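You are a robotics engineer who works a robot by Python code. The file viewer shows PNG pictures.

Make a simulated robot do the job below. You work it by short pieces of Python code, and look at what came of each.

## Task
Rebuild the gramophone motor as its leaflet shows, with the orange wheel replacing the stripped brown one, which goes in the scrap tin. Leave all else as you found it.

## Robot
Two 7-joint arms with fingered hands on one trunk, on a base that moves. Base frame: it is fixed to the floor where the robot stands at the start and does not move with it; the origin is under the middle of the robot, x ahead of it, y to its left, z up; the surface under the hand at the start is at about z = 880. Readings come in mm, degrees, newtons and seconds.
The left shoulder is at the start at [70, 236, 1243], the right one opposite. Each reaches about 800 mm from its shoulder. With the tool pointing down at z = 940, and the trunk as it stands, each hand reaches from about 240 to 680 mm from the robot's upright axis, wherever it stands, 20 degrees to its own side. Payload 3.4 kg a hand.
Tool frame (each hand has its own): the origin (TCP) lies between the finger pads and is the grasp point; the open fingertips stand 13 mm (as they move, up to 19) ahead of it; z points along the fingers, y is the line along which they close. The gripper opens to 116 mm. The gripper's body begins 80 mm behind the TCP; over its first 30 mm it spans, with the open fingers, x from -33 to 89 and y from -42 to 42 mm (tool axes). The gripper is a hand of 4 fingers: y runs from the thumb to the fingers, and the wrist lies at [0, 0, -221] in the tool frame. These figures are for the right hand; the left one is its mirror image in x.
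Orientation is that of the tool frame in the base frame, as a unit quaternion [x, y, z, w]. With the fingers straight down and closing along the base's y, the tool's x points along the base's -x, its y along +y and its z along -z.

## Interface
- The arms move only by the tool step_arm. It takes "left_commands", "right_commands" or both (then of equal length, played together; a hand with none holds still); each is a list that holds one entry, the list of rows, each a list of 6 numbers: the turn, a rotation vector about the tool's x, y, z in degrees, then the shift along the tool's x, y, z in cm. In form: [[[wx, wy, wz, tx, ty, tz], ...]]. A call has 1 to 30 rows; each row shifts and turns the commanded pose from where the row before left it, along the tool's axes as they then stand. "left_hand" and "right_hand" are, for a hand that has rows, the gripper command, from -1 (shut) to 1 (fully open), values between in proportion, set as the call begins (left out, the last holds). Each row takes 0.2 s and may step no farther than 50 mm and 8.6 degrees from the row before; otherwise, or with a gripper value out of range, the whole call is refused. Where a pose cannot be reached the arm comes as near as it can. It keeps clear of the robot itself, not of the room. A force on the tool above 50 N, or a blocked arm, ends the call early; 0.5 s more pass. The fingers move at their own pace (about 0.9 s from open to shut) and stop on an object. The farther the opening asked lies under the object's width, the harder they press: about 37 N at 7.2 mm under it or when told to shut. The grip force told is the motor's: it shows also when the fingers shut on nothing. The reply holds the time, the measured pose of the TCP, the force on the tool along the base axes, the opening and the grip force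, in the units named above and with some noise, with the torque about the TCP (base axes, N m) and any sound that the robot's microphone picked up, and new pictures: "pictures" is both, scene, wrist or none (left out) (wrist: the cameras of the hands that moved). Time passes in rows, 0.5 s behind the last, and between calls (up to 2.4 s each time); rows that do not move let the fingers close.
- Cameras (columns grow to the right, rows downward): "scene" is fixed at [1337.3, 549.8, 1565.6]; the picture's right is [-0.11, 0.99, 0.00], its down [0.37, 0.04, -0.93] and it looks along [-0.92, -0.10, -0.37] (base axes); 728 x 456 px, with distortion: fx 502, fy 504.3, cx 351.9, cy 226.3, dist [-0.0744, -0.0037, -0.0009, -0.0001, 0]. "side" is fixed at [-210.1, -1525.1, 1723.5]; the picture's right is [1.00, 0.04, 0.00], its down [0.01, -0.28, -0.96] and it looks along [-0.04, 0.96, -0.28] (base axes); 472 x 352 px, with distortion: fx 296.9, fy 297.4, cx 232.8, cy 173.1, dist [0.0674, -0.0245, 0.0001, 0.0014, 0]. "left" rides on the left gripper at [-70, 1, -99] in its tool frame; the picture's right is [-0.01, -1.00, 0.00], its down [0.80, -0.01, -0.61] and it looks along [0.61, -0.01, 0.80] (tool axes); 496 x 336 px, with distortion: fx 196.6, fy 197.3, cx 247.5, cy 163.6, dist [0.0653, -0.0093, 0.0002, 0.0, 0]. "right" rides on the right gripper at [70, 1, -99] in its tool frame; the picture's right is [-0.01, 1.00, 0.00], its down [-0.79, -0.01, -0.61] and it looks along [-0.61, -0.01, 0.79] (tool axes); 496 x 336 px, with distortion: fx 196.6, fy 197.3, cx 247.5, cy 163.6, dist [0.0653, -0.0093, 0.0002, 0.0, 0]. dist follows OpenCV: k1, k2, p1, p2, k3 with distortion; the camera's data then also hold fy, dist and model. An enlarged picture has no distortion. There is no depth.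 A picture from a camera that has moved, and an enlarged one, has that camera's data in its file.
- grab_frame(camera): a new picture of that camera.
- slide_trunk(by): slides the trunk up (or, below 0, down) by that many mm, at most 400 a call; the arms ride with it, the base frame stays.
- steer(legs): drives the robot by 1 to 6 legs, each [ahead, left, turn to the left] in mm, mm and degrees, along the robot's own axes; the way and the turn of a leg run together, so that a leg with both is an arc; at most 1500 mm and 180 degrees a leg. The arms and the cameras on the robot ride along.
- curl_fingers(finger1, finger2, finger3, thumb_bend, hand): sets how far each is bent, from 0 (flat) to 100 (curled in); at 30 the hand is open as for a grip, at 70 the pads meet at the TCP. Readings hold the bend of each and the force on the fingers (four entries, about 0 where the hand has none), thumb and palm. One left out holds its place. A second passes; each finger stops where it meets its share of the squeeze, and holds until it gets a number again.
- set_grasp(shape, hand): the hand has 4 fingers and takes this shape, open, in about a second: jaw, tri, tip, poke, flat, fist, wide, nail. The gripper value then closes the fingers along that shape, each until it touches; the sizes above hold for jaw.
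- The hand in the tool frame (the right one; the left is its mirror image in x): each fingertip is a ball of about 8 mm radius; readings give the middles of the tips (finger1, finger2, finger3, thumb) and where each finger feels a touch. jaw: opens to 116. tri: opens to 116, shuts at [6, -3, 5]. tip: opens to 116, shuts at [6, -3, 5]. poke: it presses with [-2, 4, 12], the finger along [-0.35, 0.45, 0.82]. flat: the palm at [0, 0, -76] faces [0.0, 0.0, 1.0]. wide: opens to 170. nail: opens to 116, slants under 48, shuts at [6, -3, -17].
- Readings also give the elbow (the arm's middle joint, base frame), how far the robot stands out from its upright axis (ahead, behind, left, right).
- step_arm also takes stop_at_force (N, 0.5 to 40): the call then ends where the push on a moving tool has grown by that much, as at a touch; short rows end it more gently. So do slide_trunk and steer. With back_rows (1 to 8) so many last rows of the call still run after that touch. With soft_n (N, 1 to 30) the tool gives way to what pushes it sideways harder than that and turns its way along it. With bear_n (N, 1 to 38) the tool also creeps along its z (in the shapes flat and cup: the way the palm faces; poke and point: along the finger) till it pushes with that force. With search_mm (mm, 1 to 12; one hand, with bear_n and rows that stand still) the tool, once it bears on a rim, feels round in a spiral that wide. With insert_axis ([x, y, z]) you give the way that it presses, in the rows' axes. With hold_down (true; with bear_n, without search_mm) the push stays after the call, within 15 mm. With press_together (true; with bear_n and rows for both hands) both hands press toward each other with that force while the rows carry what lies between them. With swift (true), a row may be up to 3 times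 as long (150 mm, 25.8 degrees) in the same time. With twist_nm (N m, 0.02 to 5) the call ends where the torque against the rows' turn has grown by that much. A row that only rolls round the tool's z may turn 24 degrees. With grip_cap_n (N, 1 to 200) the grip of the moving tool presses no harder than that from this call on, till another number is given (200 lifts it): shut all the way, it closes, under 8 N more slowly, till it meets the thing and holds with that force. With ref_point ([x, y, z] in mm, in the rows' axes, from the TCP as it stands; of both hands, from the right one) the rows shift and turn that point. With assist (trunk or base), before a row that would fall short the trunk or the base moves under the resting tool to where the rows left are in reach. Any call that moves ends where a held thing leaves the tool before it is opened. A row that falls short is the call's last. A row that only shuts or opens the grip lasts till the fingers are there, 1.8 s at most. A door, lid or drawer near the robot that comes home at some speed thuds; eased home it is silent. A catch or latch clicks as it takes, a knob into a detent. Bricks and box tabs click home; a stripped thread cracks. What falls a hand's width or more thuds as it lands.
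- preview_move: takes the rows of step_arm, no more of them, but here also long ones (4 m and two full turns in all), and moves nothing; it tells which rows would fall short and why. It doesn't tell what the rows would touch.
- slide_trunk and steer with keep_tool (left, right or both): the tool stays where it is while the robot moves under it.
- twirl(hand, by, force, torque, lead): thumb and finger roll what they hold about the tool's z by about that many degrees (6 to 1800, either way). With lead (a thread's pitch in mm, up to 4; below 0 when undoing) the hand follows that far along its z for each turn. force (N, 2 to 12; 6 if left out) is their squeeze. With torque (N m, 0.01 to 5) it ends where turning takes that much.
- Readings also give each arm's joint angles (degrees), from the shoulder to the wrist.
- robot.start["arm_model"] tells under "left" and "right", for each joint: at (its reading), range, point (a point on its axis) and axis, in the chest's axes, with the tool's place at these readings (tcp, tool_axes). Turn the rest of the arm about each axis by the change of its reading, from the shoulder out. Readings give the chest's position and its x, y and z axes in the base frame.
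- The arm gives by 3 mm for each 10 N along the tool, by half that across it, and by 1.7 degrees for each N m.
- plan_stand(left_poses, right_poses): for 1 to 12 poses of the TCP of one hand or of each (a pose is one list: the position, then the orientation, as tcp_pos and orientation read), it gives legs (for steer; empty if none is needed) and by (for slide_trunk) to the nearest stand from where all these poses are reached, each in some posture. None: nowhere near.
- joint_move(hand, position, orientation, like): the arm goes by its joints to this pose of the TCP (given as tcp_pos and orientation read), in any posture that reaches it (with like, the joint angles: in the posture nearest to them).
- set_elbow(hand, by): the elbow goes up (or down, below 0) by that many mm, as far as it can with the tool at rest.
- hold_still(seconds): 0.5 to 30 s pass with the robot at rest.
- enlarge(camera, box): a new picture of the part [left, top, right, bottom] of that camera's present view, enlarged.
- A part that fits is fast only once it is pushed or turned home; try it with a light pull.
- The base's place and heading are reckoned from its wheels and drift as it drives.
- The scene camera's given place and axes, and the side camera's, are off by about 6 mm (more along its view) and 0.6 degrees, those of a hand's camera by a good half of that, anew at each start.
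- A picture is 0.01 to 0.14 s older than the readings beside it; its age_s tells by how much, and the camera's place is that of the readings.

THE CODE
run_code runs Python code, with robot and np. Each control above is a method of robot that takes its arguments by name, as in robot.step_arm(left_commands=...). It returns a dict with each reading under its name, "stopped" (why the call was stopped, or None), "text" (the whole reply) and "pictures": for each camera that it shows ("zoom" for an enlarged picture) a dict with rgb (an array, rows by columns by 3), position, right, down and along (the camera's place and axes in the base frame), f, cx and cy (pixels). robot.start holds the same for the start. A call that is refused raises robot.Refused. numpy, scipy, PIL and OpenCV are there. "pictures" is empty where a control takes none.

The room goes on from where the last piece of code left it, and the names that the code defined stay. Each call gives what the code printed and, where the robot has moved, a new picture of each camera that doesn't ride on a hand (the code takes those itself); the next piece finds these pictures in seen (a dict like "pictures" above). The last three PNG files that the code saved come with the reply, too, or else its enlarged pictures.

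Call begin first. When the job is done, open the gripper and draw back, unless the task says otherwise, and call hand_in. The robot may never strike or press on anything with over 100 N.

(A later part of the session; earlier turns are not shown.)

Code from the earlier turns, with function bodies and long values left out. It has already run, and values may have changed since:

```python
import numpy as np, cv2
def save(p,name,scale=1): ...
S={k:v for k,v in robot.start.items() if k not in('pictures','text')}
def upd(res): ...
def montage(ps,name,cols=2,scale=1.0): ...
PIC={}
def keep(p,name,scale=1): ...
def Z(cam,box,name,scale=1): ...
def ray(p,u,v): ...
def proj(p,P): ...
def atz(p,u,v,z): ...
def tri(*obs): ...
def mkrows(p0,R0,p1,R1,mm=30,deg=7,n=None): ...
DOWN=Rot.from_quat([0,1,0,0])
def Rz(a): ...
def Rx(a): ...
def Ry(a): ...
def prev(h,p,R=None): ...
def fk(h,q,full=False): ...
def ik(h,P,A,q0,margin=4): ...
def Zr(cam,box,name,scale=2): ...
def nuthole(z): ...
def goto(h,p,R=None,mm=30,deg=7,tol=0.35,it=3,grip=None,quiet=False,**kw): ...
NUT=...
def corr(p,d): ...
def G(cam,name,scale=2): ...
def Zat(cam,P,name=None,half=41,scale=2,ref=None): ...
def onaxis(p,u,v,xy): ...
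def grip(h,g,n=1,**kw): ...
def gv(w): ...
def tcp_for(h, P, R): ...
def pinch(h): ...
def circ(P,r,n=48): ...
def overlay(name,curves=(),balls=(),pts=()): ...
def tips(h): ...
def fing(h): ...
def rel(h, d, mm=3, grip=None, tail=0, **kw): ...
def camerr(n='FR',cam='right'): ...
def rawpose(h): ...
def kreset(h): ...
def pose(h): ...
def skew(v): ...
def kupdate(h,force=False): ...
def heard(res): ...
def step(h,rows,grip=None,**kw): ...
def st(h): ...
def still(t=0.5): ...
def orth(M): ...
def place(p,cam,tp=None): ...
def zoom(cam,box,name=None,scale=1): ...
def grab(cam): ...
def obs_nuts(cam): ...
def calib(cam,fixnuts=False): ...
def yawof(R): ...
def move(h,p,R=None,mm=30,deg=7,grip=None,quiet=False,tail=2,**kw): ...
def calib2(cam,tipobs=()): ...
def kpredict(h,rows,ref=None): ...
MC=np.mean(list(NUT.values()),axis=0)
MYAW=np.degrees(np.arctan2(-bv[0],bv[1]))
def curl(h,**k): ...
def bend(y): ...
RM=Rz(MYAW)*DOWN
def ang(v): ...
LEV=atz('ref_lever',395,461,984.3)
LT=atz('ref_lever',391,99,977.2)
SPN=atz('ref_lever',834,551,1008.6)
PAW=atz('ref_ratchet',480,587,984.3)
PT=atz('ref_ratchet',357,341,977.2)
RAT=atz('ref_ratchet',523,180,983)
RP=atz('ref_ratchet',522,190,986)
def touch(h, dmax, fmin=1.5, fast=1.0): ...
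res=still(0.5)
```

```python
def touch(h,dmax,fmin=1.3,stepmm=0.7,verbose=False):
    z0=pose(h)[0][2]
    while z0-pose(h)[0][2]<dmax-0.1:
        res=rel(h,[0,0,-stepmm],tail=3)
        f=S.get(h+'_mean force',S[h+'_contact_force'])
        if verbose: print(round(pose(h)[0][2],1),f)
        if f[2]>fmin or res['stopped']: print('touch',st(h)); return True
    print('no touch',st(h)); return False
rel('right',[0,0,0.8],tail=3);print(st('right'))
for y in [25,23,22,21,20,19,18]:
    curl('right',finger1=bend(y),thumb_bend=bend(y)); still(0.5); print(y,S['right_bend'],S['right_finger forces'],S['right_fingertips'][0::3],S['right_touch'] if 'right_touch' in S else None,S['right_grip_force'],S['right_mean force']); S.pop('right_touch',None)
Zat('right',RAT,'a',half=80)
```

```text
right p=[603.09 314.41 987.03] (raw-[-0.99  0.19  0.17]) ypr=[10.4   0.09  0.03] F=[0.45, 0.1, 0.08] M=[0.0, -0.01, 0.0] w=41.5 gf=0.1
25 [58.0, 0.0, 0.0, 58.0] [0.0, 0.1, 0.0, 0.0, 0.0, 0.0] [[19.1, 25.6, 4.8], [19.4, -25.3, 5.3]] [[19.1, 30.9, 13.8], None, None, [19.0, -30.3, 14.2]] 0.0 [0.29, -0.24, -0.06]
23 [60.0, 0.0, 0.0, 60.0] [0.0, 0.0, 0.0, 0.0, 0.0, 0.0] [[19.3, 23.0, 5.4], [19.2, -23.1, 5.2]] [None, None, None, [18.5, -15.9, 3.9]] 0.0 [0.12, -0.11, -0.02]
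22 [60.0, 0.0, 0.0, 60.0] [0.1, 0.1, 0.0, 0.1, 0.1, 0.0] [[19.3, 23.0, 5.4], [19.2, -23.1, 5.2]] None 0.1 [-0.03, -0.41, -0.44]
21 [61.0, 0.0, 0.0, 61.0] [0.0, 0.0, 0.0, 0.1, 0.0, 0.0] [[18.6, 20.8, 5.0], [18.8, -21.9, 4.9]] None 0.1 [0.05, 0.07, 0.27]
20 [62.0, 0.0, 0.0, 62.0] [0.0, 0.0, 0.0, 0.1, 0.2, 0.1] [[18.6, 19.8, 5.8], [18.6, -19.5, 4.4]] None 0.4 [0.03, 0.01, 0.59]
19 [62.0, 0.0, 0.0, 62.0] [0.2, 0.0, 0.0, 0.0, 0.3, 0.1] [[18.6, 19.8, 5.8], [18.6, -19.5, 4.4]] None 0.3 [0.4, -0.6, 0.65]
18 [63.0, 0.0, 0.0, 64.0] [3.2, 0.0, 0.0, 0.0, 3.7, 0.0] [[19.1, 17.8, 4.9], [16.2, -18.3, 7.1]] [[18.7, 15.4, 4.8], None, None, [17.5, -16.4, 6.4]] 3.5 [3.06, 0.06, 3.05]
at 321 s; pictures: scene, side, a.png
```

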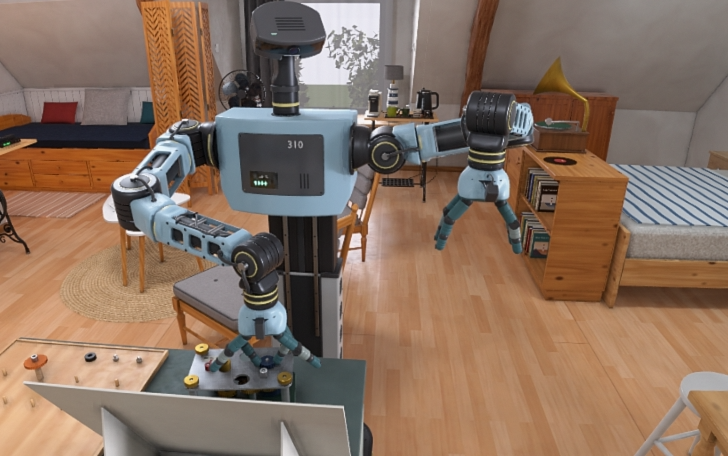

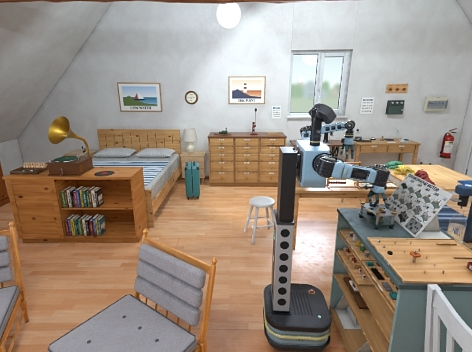

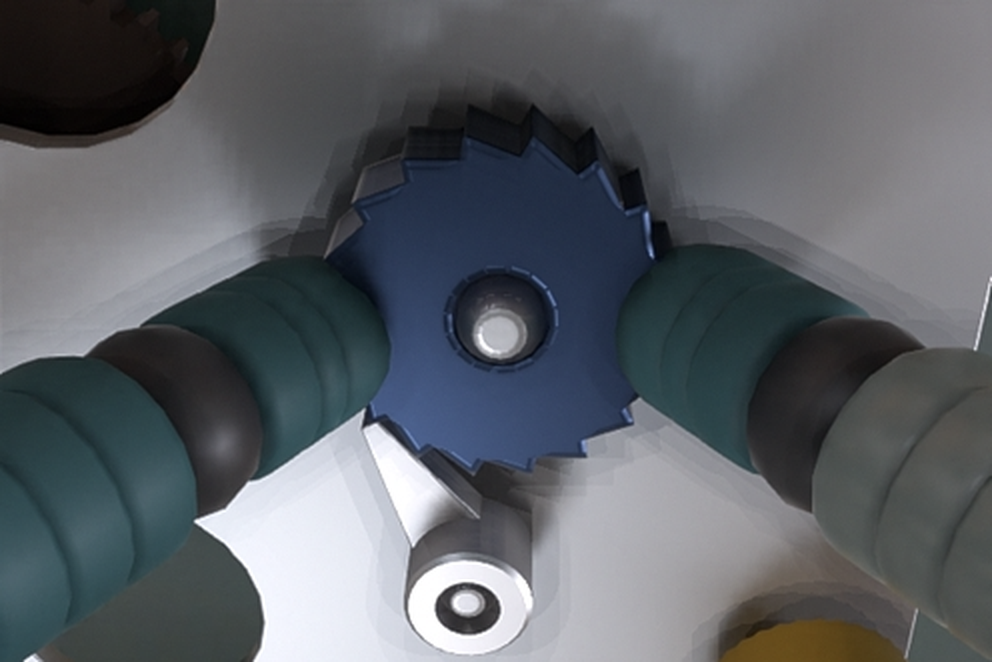

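```python
curl('right',finger1=bend(28),thumb_bend=bend(28))
res=rel('right',[0,0,3],mm=1,tail=1)
res=rel('right',[0,0,40],mm=8,tail=1); print(st('right'))
upd(robot.set_grasp(shape='tip',hand='right'))
grip('right',gv(42),3); print(fing('right'))
R1=Rz(-50)*DOWN
move('right',tcp_for('right',[*RAT[:2],1030],R1),R1,tail=1)
move('right',tcp_for('right',[*RAT[:2],998],R1),R1,tail=3,mm=10); Zat('right',RAT,'a',half=110); overlay('a',[circ(RAT,16)],tips('right'),[[*RAT[:2],986]])
```

```text
right p=[ 602.6   314.25 1029.72] (raw-[-1.1  -0.55  0.08]) ypr=[10.41  0.07  0.04] F=[-0.5, -0.6, 0.3] M=[0.03, 0.03, -0.04] w=42.5 gf=0.1
ff=[0.0, 0.0, 0.0, 0.0, 0.0, 0.0] tips=[[19.0, 29.2, 4.9], [-19.2, 28.8, 5.2], [-18.7, -28.0, 4.7], [18.4, -28.9, 4.8]]
right p=[ 596.82  295.33 1034.96] (raw-[ 0.18 -0.53 -0.06]) ypr=[-50.01   0.05  -0.05] F=[-0.3, 0.4, 0.5] M=[-0.02, 0.0, -0.02] w=41.1 gf=0.1
right p=[ 596.85  295.38 1003.19] (raw-[ 0.45 -0.68  0.31]) ypr=[-50.03   0.01  -0.09] F=[0.04, -0.02, -0.09] M=[0.0, 0.04, 0.02] w=41.1 gf=0.1
at 331 s; pictures: scene, side, a.png
```

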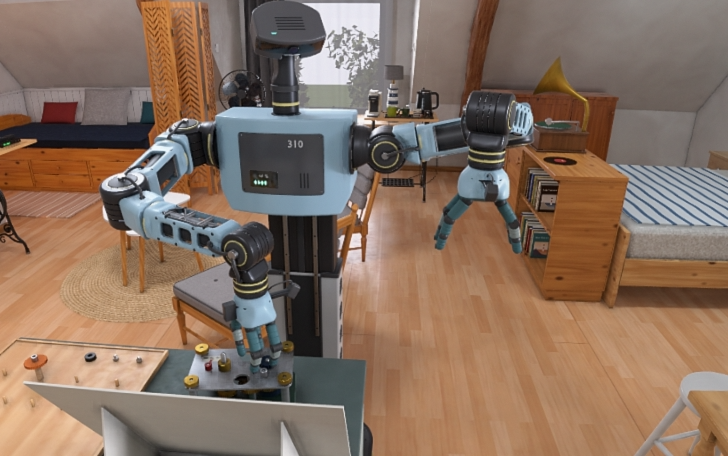

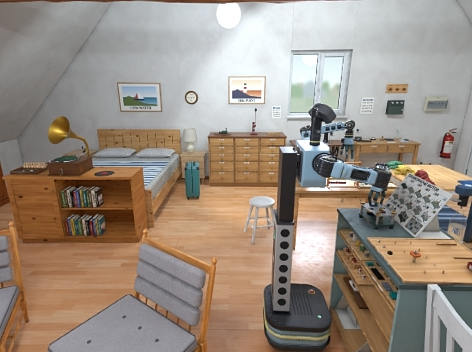

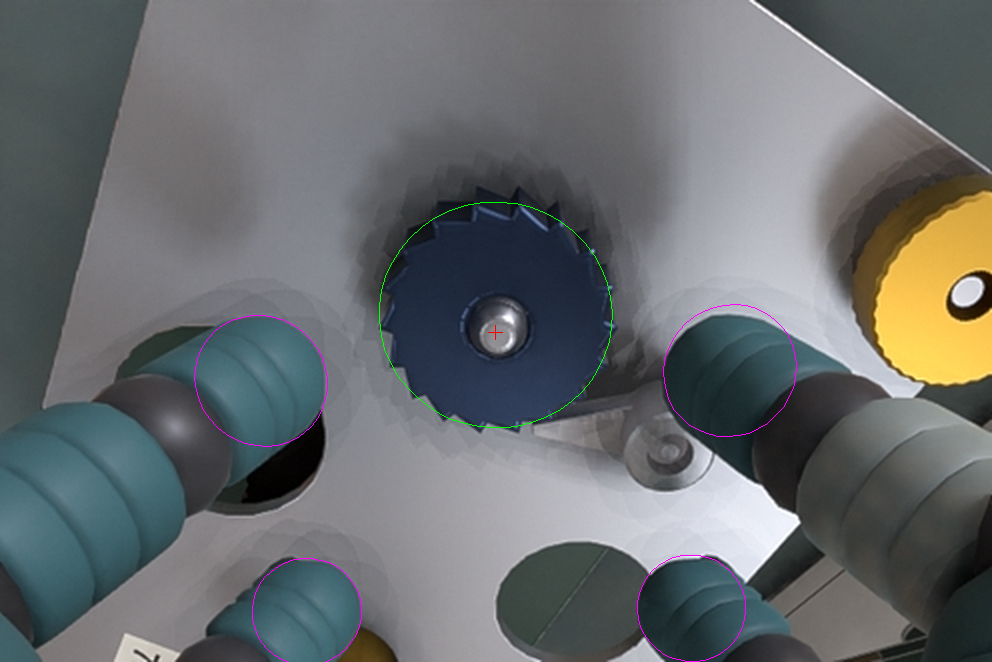

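```python
RAT[:2]=atz('a',497,335,986)[:2];print(RAT)
move('right',tcp_for('right',[*RAT[:2],985],R1),R1,mm=2,tail=3,stop_at_force=4)
touch('right',3.0)
for cap in [5,10]:
    grip('right',gv(20),4,grip_cap_n=cap); still(); print(st('right'),fing('right'),S.get('right_touch'))
Zat('right',RAT,'a',half=80)
```

```text
[584.81 310.17 983.  ]
right p=[596.9  295.9  989.65] (raw-[-0.3   0.7  -0.85]) ypr=[-50.     0.01   0.  ] F=[0.18, -0.5, -0.04] M=[0.04, 0.0, -0.03] w=41.1 gf=0.0
no touch right p=[596.24 296.09 986.1 ] (raw-[-0.14  0.41 -0.5 ]) ypr=[-50.     0.02  -0.01] F=[0.45, 0.1, -0.08] M=[0.03, -0.02, 0.01] w=41.1 gf=0.0
right p=[596.24 296.09 986.1 ] (raw-[-0.14  0.41 -0.6 ]) ypr=[-50.     0.02  -0.01] F=[-0.21, 0.38, 0.01] M=[-0.01, 0.03, -0.03] w=24.1 gf=5.8 ff=[5.1, 0.0, 0.0, 0.0, 5.1, 0.1] tips=[[20.1, 21.4, 5.2], [-18.8, 13.2, 2.2], [-18.6, -12.7, 1.8], [19.1, -21.2, 4.8]] [[18.2, 15.8, 4.8], None, None, [17.4, -15.0, 4.9]]
right p=[596.24 296.09 986.1 ] (raw-[-0.14  0.41 -0.7 ]) ypr=[-50.     0.02  -0.01] F=[-0.42, -0.33, 0.17] M=[0.01, -0.04, -0.05] w=22.7 gf=10.1 ff=[10.2, 0.0, 0.1, 0.1, 10.6, 0.0] tips=[[18.5, 20.5, 5.1], [-19.5, 6.4, -0.1], [-18.6, -6.0, -0.2], [19.2, -20.4, 4.4]] [[19.0, 15.9, 3.7], None, None, [17.9, -14.2, 3.9]]
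at 342 s; pictures: scene, side, a.png
```

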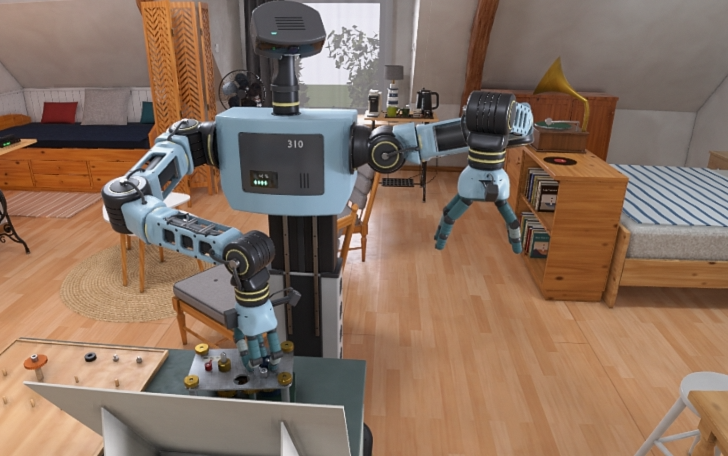

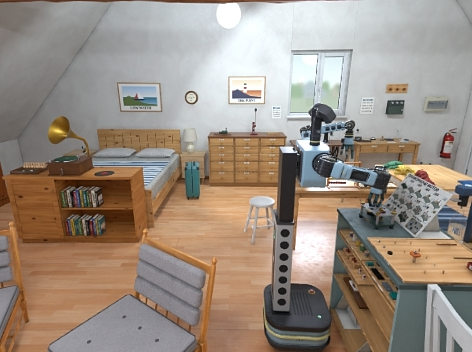

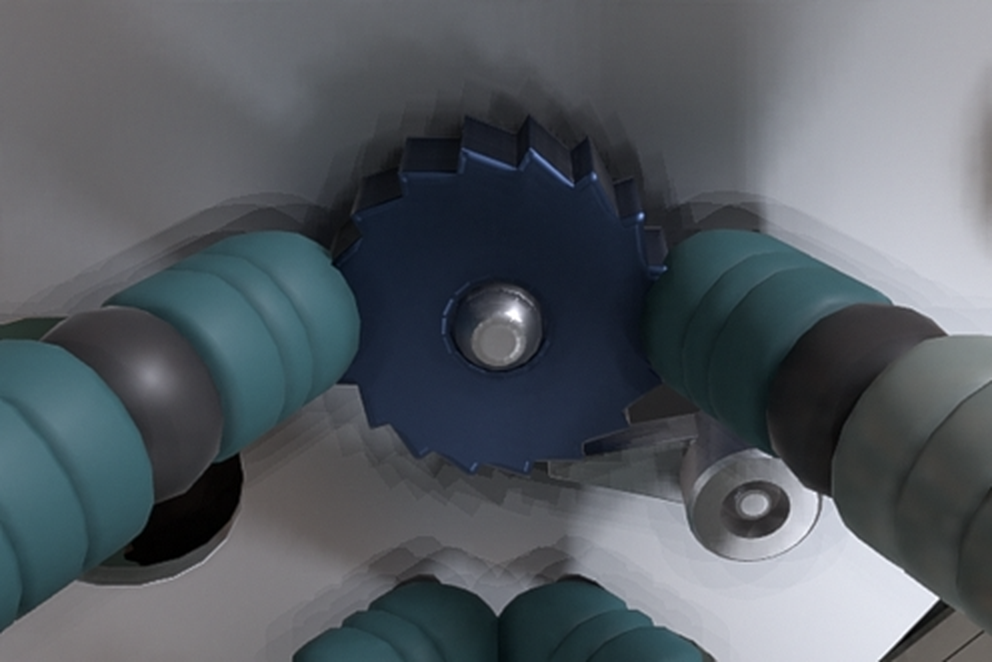

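```python
REF={}
REF['ratchet']=dict(pose=pose('right'),pic=PIC['a'])
def pull(h,n,stepmm=1.0,fmax=12):
    for i in range(n):
        res=rel(h,[0,0,stepmm],mm=0.5,tail=3); f=S.get(h+'_mean force',S[h+'_contact_force'])
        print(round(pose(h)[0][2],1),round(rawpose(h)[0][2],1),f,S[h+'_grip_width'],S[h+'_grip_force'])
        if res['stopped'] or f[2]<-fmax: print(res['stopped']); return False
    return True
grip('right',gv(16),2,grip_cap_n=14)
ok=pull('right',6)
Zat('right',pinch('right'),'a',half=80)
```

```text
987.1 985.6 [-0.83, 0.06, 0.22] 21.6 14.1
988.1 985.9 [-1.0, 0.33, -1.98] 21.5 13.3
988.9 986.5 [0.12, 0.72, -4.39] 21.7 14.0
990.0 992.0 [-0.7, 0.27, -2.94] 19.0 11.7
991.2 992.5 [0.1, 0.91, 2.91] 17.3 6.6
992.2 992.8 [-0.97, 2.21, 1.62] 16.8 6.3
at 351 s; pictures: scene, side, a.png
```

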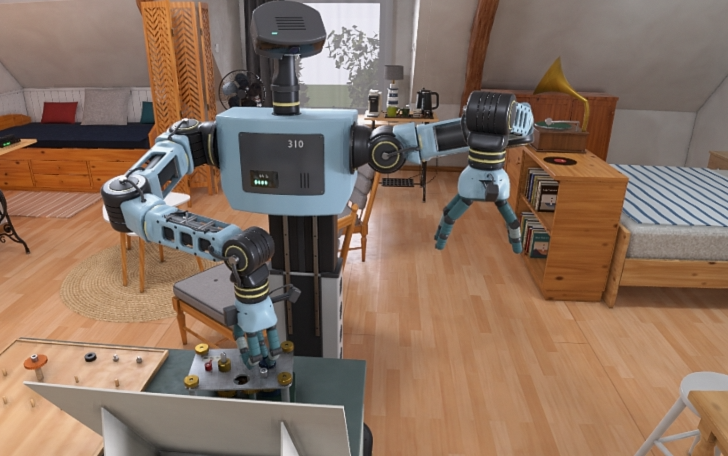

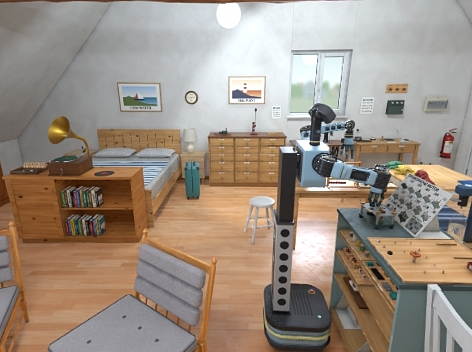

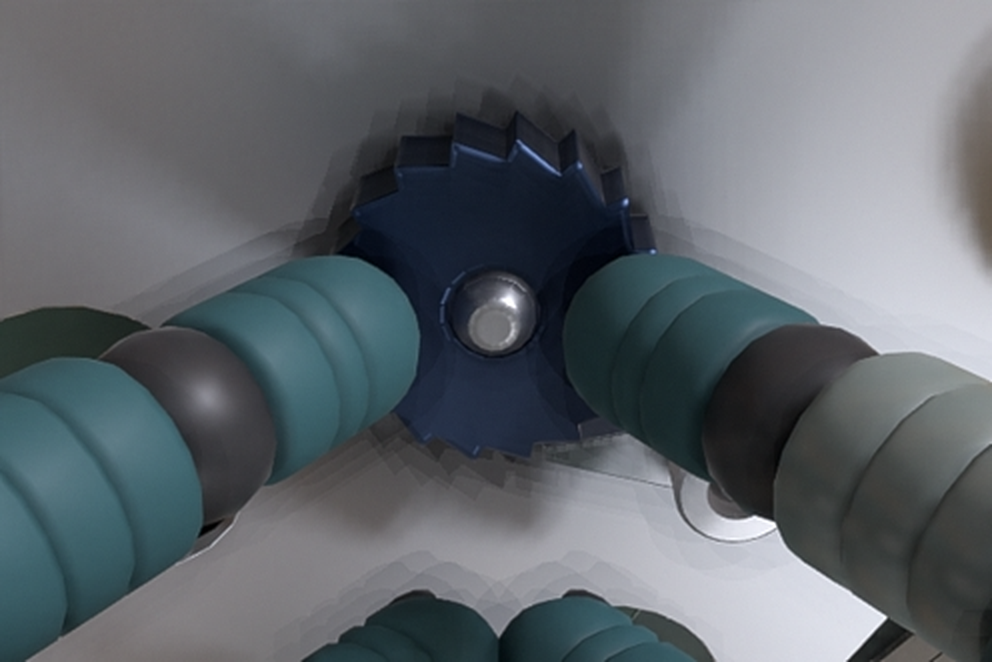

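```python
grip('right',gv(42),3); print(st('right'))
move('right',tcp_for('right',[*RAT[:2],983],R1),R1,mm=2,tail=3,stop_at_force=4)
touch('right',4.0,fmin=1.5,stepmm=0.5,verbose=True)
grip('right',gv(12),1,grip_cap_n=25); print(st('right'),fing('right'),S.get('right_touch'))
res=step('right',[[0,0,0,0,0,-0.3],[0,0,0,0,0,-0.3],[0]*6]); print(st('right'),fing('right'),S.get('right_touch'))
Zat('right',pinch('right'),'a',half=80)
```

```text
right p=[596.44 296.22 992.38] (raw-[ 1.16 -0.52  1.12]) ypr=[-50.06   0.01  -0.06] F=[-0.33, 0.84, 0.73] M=[0.0, 0.02, 0.0] w=41.8 gf=0.0
right p=[596.99 295.69 988.02] (raw-[-0.19  0.41  0.08]) ypr=[-50.   0.   0.] F=[0.31, -0.03, 0.01] M=[-0.01, 0.05, 0.02] w=41.8 gf=0.1
987.5 [-0.29, -0.11, -0.11]
986.8 [-0.11, 0.1, -0.03]
986.3 [-0.09, -0.22, 1.17]
985.8 [0.09, -0.2, 1.33]
985.3 [0.14, -0.02, 1.49]
984.8 [0.06, 0.1, 1.41]
984.4 [0.52, -0.16, 4.22]
touch right p=[597.01 295.71 984.4 ] (raw-[-0.01 -0.31  1.5 ]) ypr=[-50.   0.   0.] F=[0.52, -0.16, 4.22] M=[-0.01, -0.01, 0.01] w=42.1 gf=0.1
  [pose filter: reading is off by [ 5.18 -7.13 -1.17] [-0.37  0.3  -0.31] -> reset]
right p=[604.3 286.3 983.5] (raw-[0. 0. 0.]) ypr=[-50.31  -0.09  -0.46] F=[4.31, -5.89, 4.51] M=[-0.1, 0.12, 0.0] w=15.0 gf=23.4 ff=[21.4, 0.1, 0.0, 0.1, 19.9, 0.0] tips=[[18.8, 10.9, 2.8], [-19.5, 6.3, 0.5], [-19.0, -0.6, -3.2], [16.4, -8.7, 1.1]] [[19.6, 9.6, 4.2], None, None, [19.2, -8.9, 6.3]]
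   ['heard: pop']
  [pose filter: reading is off by [-4.01  5.15 -0.47] [ 0.01 -0.51  0.11] -> reset]
right p=[602.  289.6 989.6] (raw-[0. 0. 0.]) ypr=[-50.21  -0.41  -0.06] F=[11.2, -12.6, 1.9] M=[-0.1, -0.09, -0.03] w=9.9 gf=1.7 ff=[8.7, 0.0, 0.1, 0.0, 9.0, 0.0] tips=[[18.6, 7.6, 3.1], [-18.8, 9.0, 3.0], [-19.5, -9.7, 3.2], [17.2, -6.4, 2.8]] [[22.7, 8.4, 11.2], None, None, [20.4, -6.6, 9.4]]
at 363 s; pictures: scene, side, a.png
```

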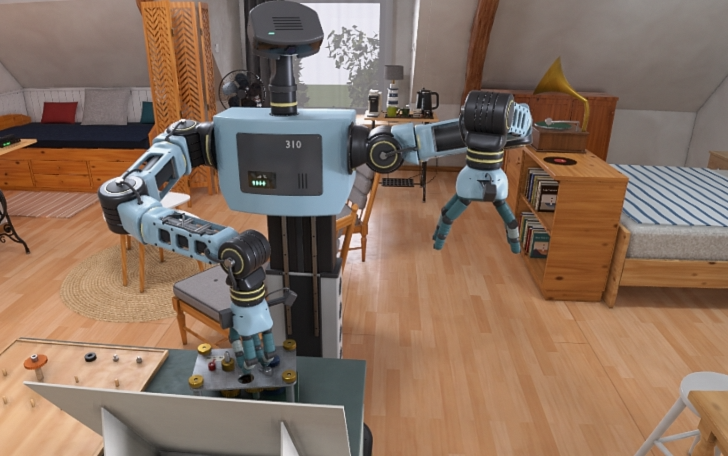

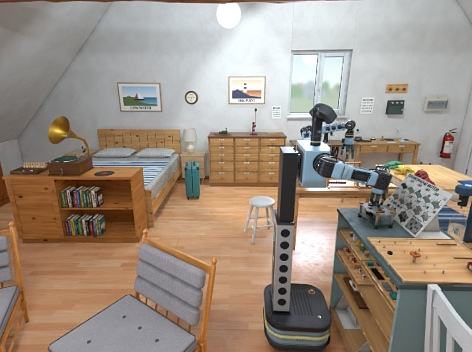

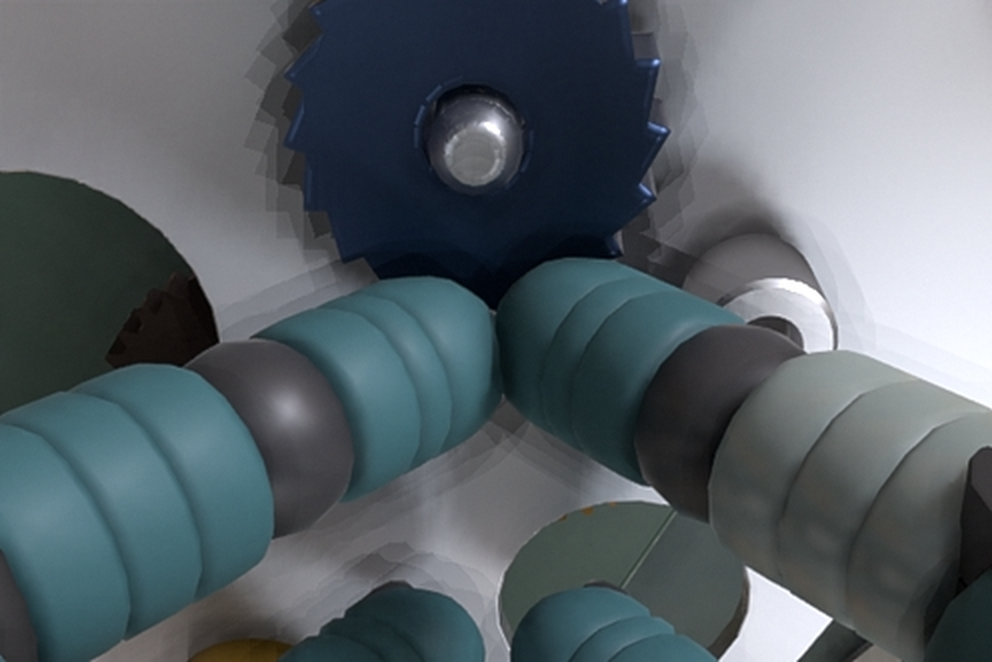

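```python
res=rel('right',[0,0,12],mm=3,tail=2); print(st('right'),fing('right'))
if res['stopped']: res=rel('right',[0,0,8],mm=3,tail=2); print(st('right'),fing('right'))
Zat('scene',RAT+[10,0,0],'b',half=45,scale=1.3)
Zat('right',pinch('right')-[0,0,10],'a',half=110)
```

```text
[pose filter: reading is off by [-4.4   5.3  -0.05] [0.4  0.32 0.3 ] -> reset]
right p=[ 597.6  294.9 1001.4] (raw-[0. 0. 0.]) ypr=[-49.9    0.1   -0.05] F=[-0.52, -0.98, -0.41] M=[0.0, 0.0, 0.0] w=12.4 gf=0.0 STOP: stopped in row 6 (right hand): the held thing left the tool; the commanded pose is now the measured one ff=[0.1, 0.0, 0.0, 0.0, 0.0, 0.0] tips=[[18.6, 13.2, 3.5], [-19.1, 12.7, 5.0], [-19.5, -15.0, 4.7], [18.4, -14.7, 3.6]]
right p=[ 597.55  294.85 1009.4 ] (raw-[-0.05 -0.05  0.  ]) ypr=[-49.9    0.1   -0.05] F=[-0.26, -0.02, -0.15] M=[-0.02, 0.0, 0.0] w=12.4 gf=0.2 ff=[0.0, 0.0, 0.0, 0.0, 0.0, 0.1] tips=[[18.6, 13.2, 3.5], [-19.0, 14.0, 5.6], [-19.5, -15.0, 4.7], [18.4, -14.7, 3.6]]
at 366 s; pictures: scene, side, b.png, a.png
```

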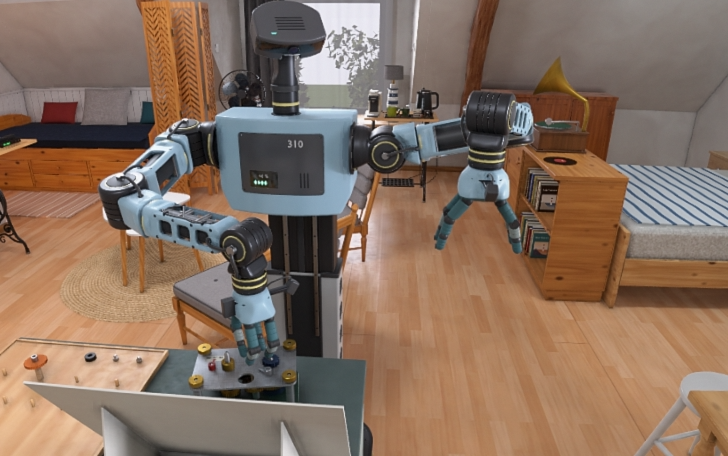

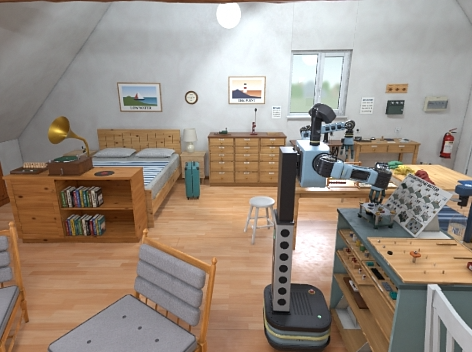

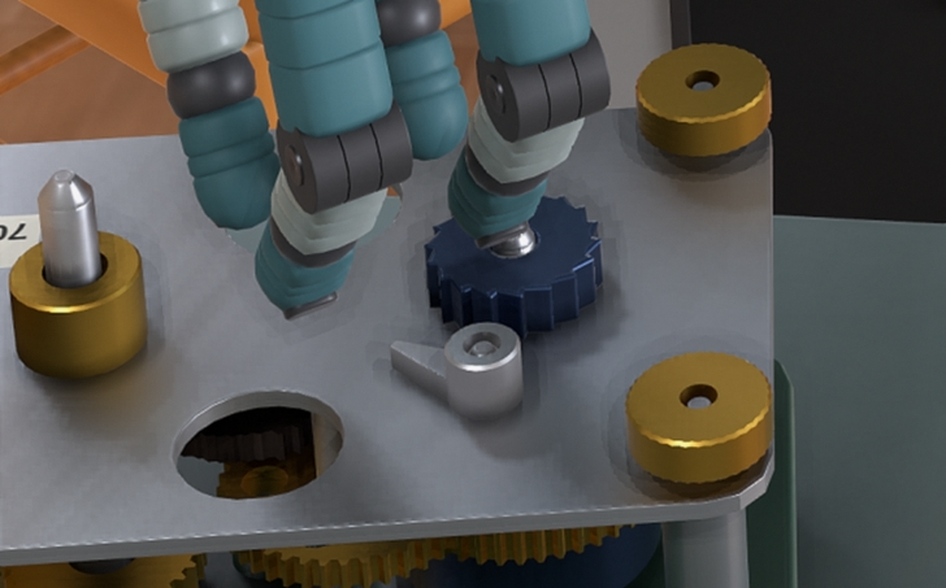

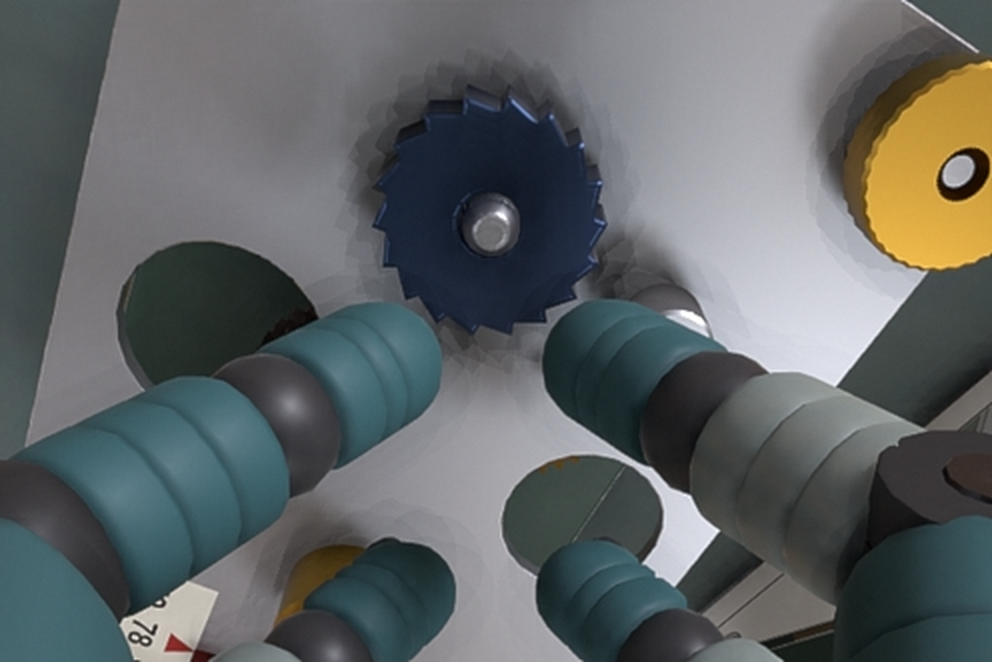

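```python
rel('right',[0,0,50],mm=20,tail=0)
grip('right',1.0)
def locate_motor(views=None):
    pts={n:[] for n in NUT}
    for p,yaw in views or [([590,264,1085],0),([590,264,1085],-50),([590,264,1085],50)]:
        move('right',p,Rz(yaw)*DOWN,tail=3,quiet=True);ref=grab('right')
        for n,P in NUT.items():
            u,v=proj(ref,P)
            if not(8<u<488 and 8<v<328): continue
            z=Zat('right',P,ref=ref,half=50); b=nuthole(z)
            if b is None: continue
            X=atz(z,*b[1][0],P[2])
            if np.linalg.norm(X-P)<18: pts[n].append(X)
    for n in pts: print(n,np.array(pts[n])[:,:2].round(1).tolist() if pts[n] else None)
    return pts
LOC={'FR':np.array([-47.86,-82.73]),'FL':np.array([-47.86,82.73]),'BR':np.array([47.86,-82.73]),'BL':np.array([47.86,82.73])}
def fit_motor(pts):
    global MC,MYAW,RM
    A=np.array([LOC[n] for n in pts for X in pts[n]]);B=np.array([X[:2] for n in pts for X in pts[n]])
    a=A-A.mean(0);b=B-B.mean(0);th=np.arctan2((a[:,0]*b[:,1]-a[:,1]*b[:,0]).sum(),(a*b).sum())
    MYAW=np.degrees(th);MC=np.r_[B.mean(0)-Rz(MYAW).apply([*A.mean(0),0])[:2],985.7];RM=Rz(MYAW)*DOWN
    for n in NUT: NUT[n]=mp(LOC[n],985.7)
    print('motor',MC,MYAW)
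def mp(ab,z): return np.r_[MC[:2]+Rz(MYAW).apply([ab[0],ab[1],0])[:2],z]
MC0,MYAW0=MC.copy(),MYAW
LOC.update(LEV=np.array([4.2,-60.6]),PAW=np.array([27.2,43.6]),RAT=np.array([-4.1,47.6]),SPN=np.array([3.0,-31.0]))
fit_motor(locate_motor())
move('right',[600,120,1100],DOWN,quiet=True)
upd(robot.set_grasp(shape='nail',hand='right')); grip('right',gv(42),3); print(fing('right'))
Zat('scene',pinch('right')+[0,0,20],'b',half=30,scale=1.3)
grip('right',gv(14),3); print(fing('right'))
Zat('scene',pinch('right')+[0,0,20],'c',half=30,scale=1.3)
```

```text
FR [[564.4, 178.7], [564.9, 179.2]]
FL [[529.4, 340.5], [529.5, 341.2]]
BR [[657.9, 198.9], [658.2, 199.7], [658.3, 199.5]]
BL [[622.9, 360.7], [622.5, 361.1], [623.2, 361.4]]
motor [593.77 270.05 985.7 ] 12.28694122152889
ff=[0.0, 0.0, 0.1, 0.1, 0.1, 0.0] tips=[[19.1, 26.8, -14.6], [-18.8, 25.3, -15.2], [-19.4, -27.5, -14.6], [19.0, -26.0, -15.1]]
ff=[0.1, 0.0, 0.0, 0.0, 0.0, 0.0] tips=[[19.5, 14.5, -17.8], [-19.1, 14.7, -17.4], [-19.1, -14.7, -18.1], [18.3, -14.2, -16.9]]
at 383 s; pictures: scene, side, b.png, c.png
```

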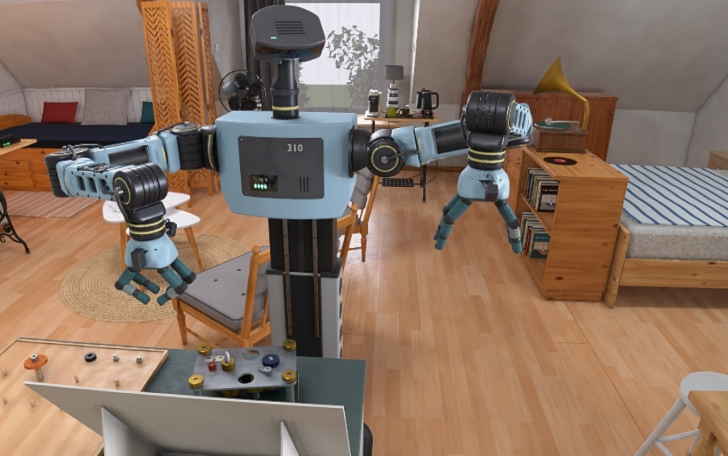

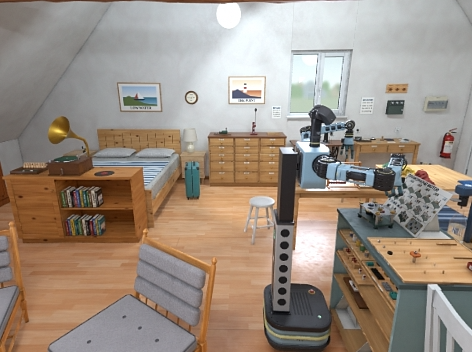

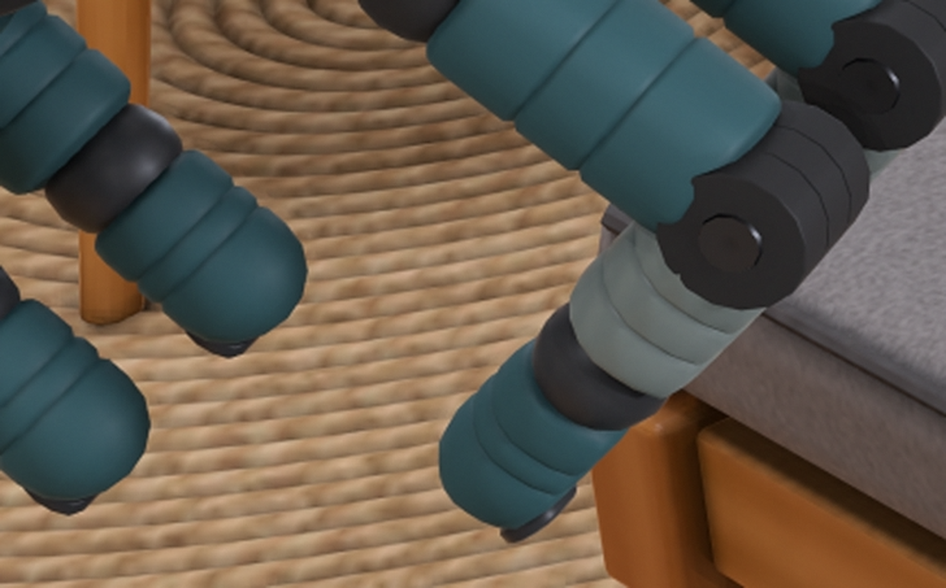

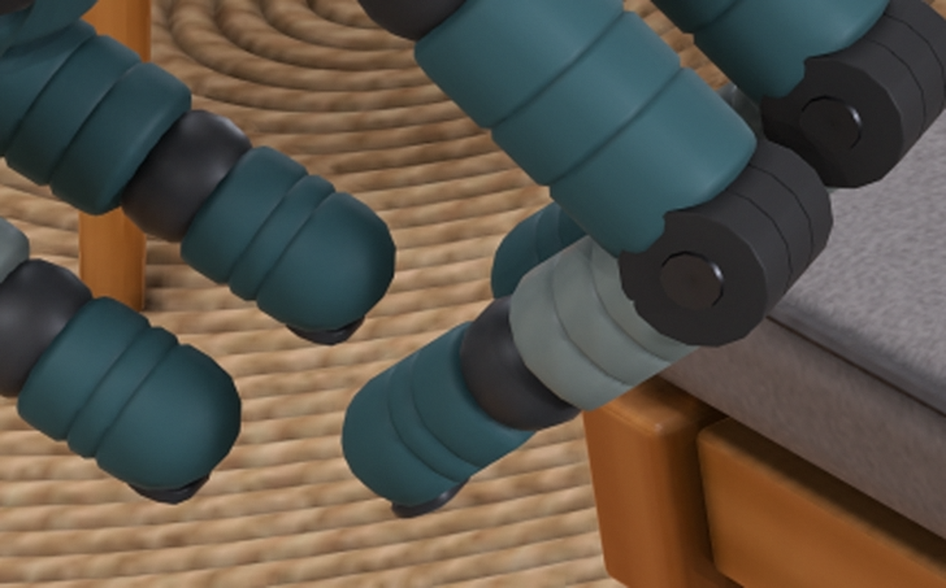

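```python
upd(robot.set_grasp(shape='tip',hand='right')); grip('right',gv(44),3)
P=mp(LOC['RAT']+[13,-2],1035)
move('right',tcp_for('right',P,RM),RM,tail=3); Zat('right',mp(LOC['RAT']+[12,-2],980),'a',half=50)
Zat('scene',mp(LOC['RAT']+[12,-2],980),'b',half=22,scale=1.3)
```

```text
right p=[ 610.75  319.64 1040.11] (raw-[-0.15 -0.24 -0.01]) ypr=[12.3  -0.08  0.06] F=[0.78, 0.49, -0.23] M=[-0.01, -0.01, 0.04] w=43.1 gf=0.0
at 388 s; pictures: scene, side, a.png, b.png
```

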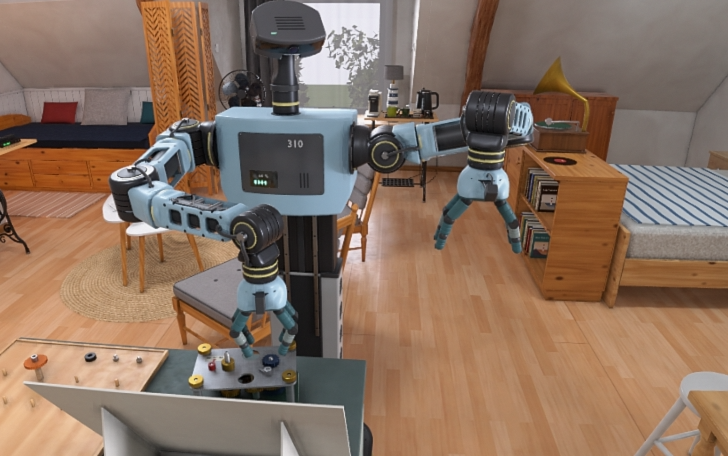

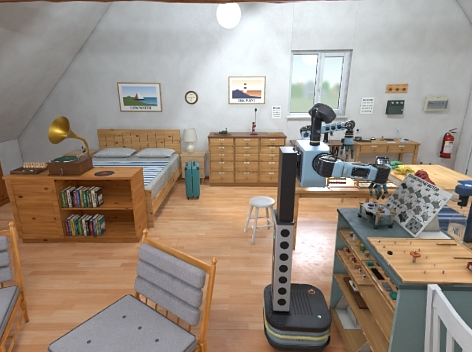

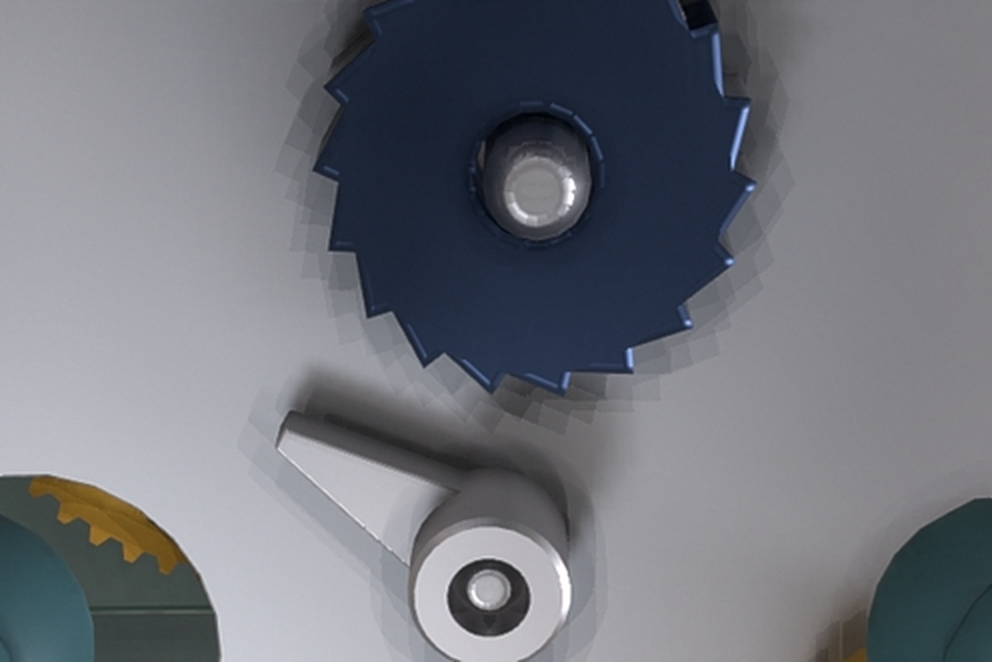

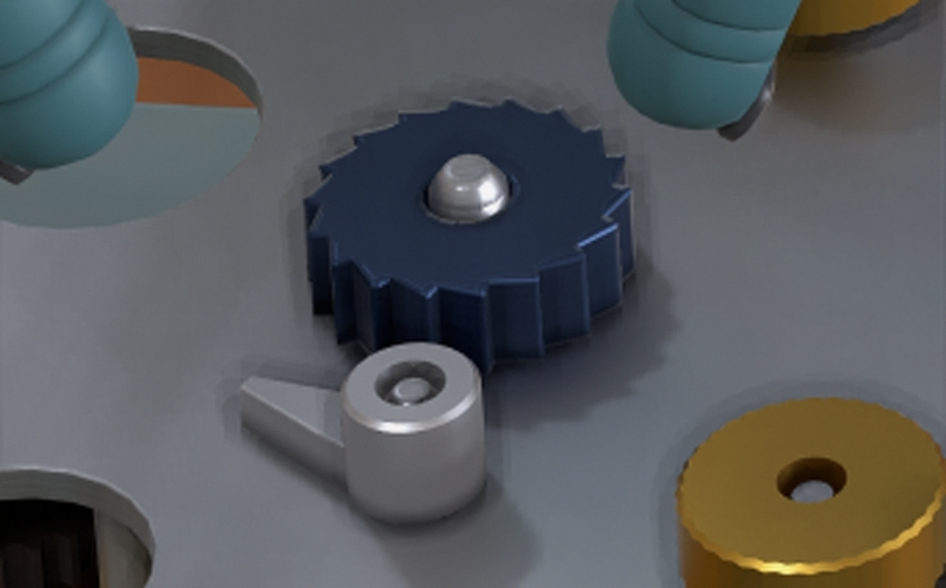

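```python
RAT=atz('a',538,172,982.3); print(RAT,mp(LOC['RAT'],982.3),atz('a',537,190,986))
R1=Rz(MYAW-60)*DOWN
move('right',tcp_for('right',[*RAT[:2],1030],R1),R1,tail=1,quiet=True)
move('right',tcp_for('right',[*RAT[:2],994],R1),R1,tail=3,mm=10); Zat('right',RAT,'a',half=80); overlay('a',[circ(RAT,16.3),circ(RAT,4.8)],tips('right'))
```

```text
[579.75 316.81 982.3 ] [579.64 315.69 982.3 ] [580.15 316.78 986.  ]
right p=[593.57 302.81 998.58] (raw-[ 1.43  0.09 -0.58]) ypr=[-47.72  -0.02   0.02] F=[-0.06, -0.09, -0.39] M=[0.0, 0.01, -0.01] w=43.1 gf=0.1
at 392 s; pictures: scene, side, a.png
```

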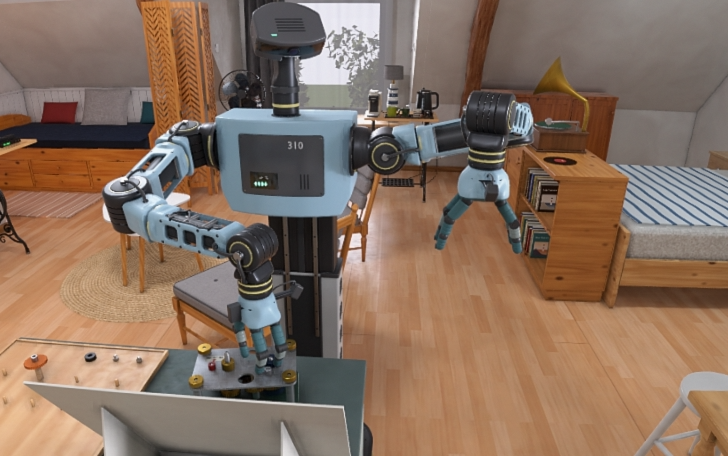

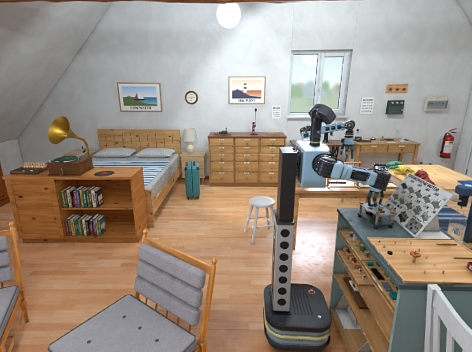

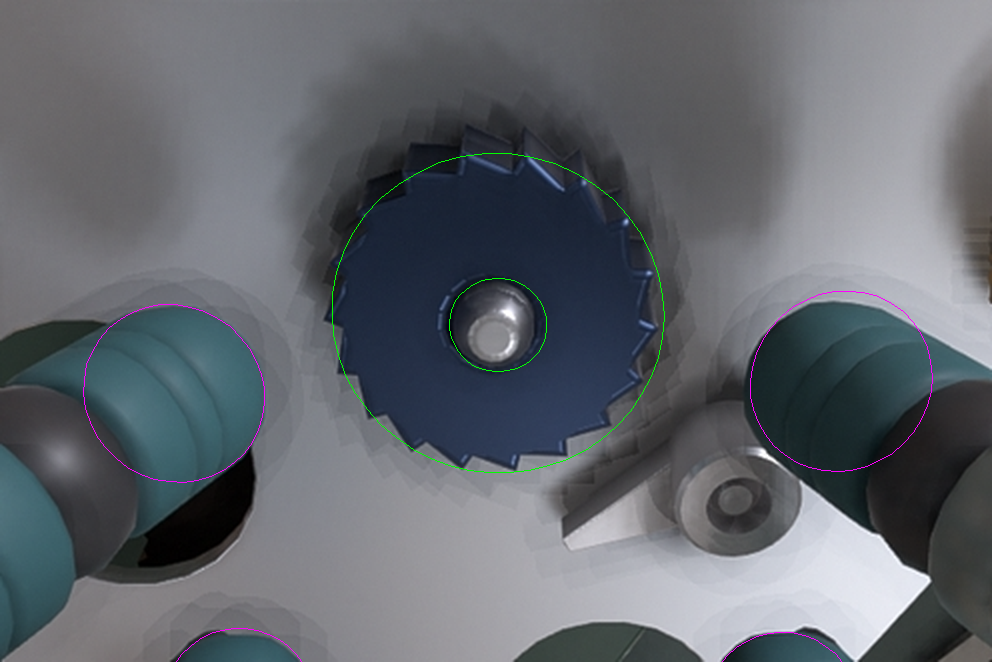

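```python
RAT=atz('a',490,321,982.3); print(RAT)
T=tcp_for('right',[*RAT[:2],983],R1)+R1.apply([0.3,0,0])
move('right',T,R1,mm=2,tail=3,stop_at_force=4)
touch('right',3.2,fmin=0.9,stepmm=0.6,verbose=True)
grip('right',gv(20),3,grip_cap_n=5); print(st('right'),fing('right'),S.get('right_touch'))
Zat('right',pinch('right'),'b',half=80)
res=rel('right',[0,0,6],mm=3,tail=2); print(st('right'),fing('right'),S.get('right_touch'))
Zat('right',pinch('right'),'a',half=80)
```

```text
[578.8  316.67 982.3 ]
right p=[591.48 302.67 987.91] (raw-[ 0.22 -0.37 -0.21]) ypr=[-47.71  -0.01  -0.  ] F=[-0.06, -0.25, -0.17] M=[0.01, -0.03, 0.0] w=43.1 gf=0.1
986.9 [-0.42, -0.19, 0.29]
986.2 [-0.04, -0.17, 0.07]
985.6 [-0.34, 0.07, 0.13]
985.0 [-0.18, -0.31, 0.02]
984.4 [-0.13, -0.09, 1.74]
touch right p=[591.32 302.76 984.39] (raw-[-0.32  0.34  1.61]) ypr=[-47.71  -0.01  -0.  ] F=[-0.13, -0.09, 1.74] M=[0.0, 0.02, 0.03] w=43.9 gf=0.0
   ['heard: snap']
right p=[591.32 302.76 984.39] (raw-[-0.12  0.54  1.41]) ypr=[-47.71  -0.01  -0.  ] F=[0.03, -0.65, 1.31] M=[-0.03, -0.01, -0.03] w=23.1 gf=5.0 STOP: stopped in row 1 (right hand): the held thing left the tool; the commanded pose is now the measured one ff=[3.0, 0.1, 0.0, 0.0, 1.4, 0.1] tips=[[19.1, 18.5, 4.1], [-19.3, 14.4, 2.9], [-18.6, -15.0, 2.8], [18.1, -18.8, 3.5]] [[18.4, 14.5, 4.6], None, None, [17.8, -16.0, 4.1]]
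right p=[591.18 302.6  990.6 ] (raw-[-0.48 -0.5   0.7 ]) ypr=[-47.71  -0.    -0.01] F=[1.12, -0.03, 0.95] M=[0.0, -0.01, 0.03] w=18.4 gf=3.0 ff=[1.4, 0.1, 0.0, 0.0, 0.4, 0.0] tips=[[19.3, 14.5, 3.8], [-19.6, 12.8, 2.7], [-19.8, -12.1, 3.8], [19.8, -16.4, 4.1]] [[19.2, 16.0, 12.0], None, None, [17.9, -15.0, 9.2]]
at 401 s; pictures: scene, side, b.png, a.png
```

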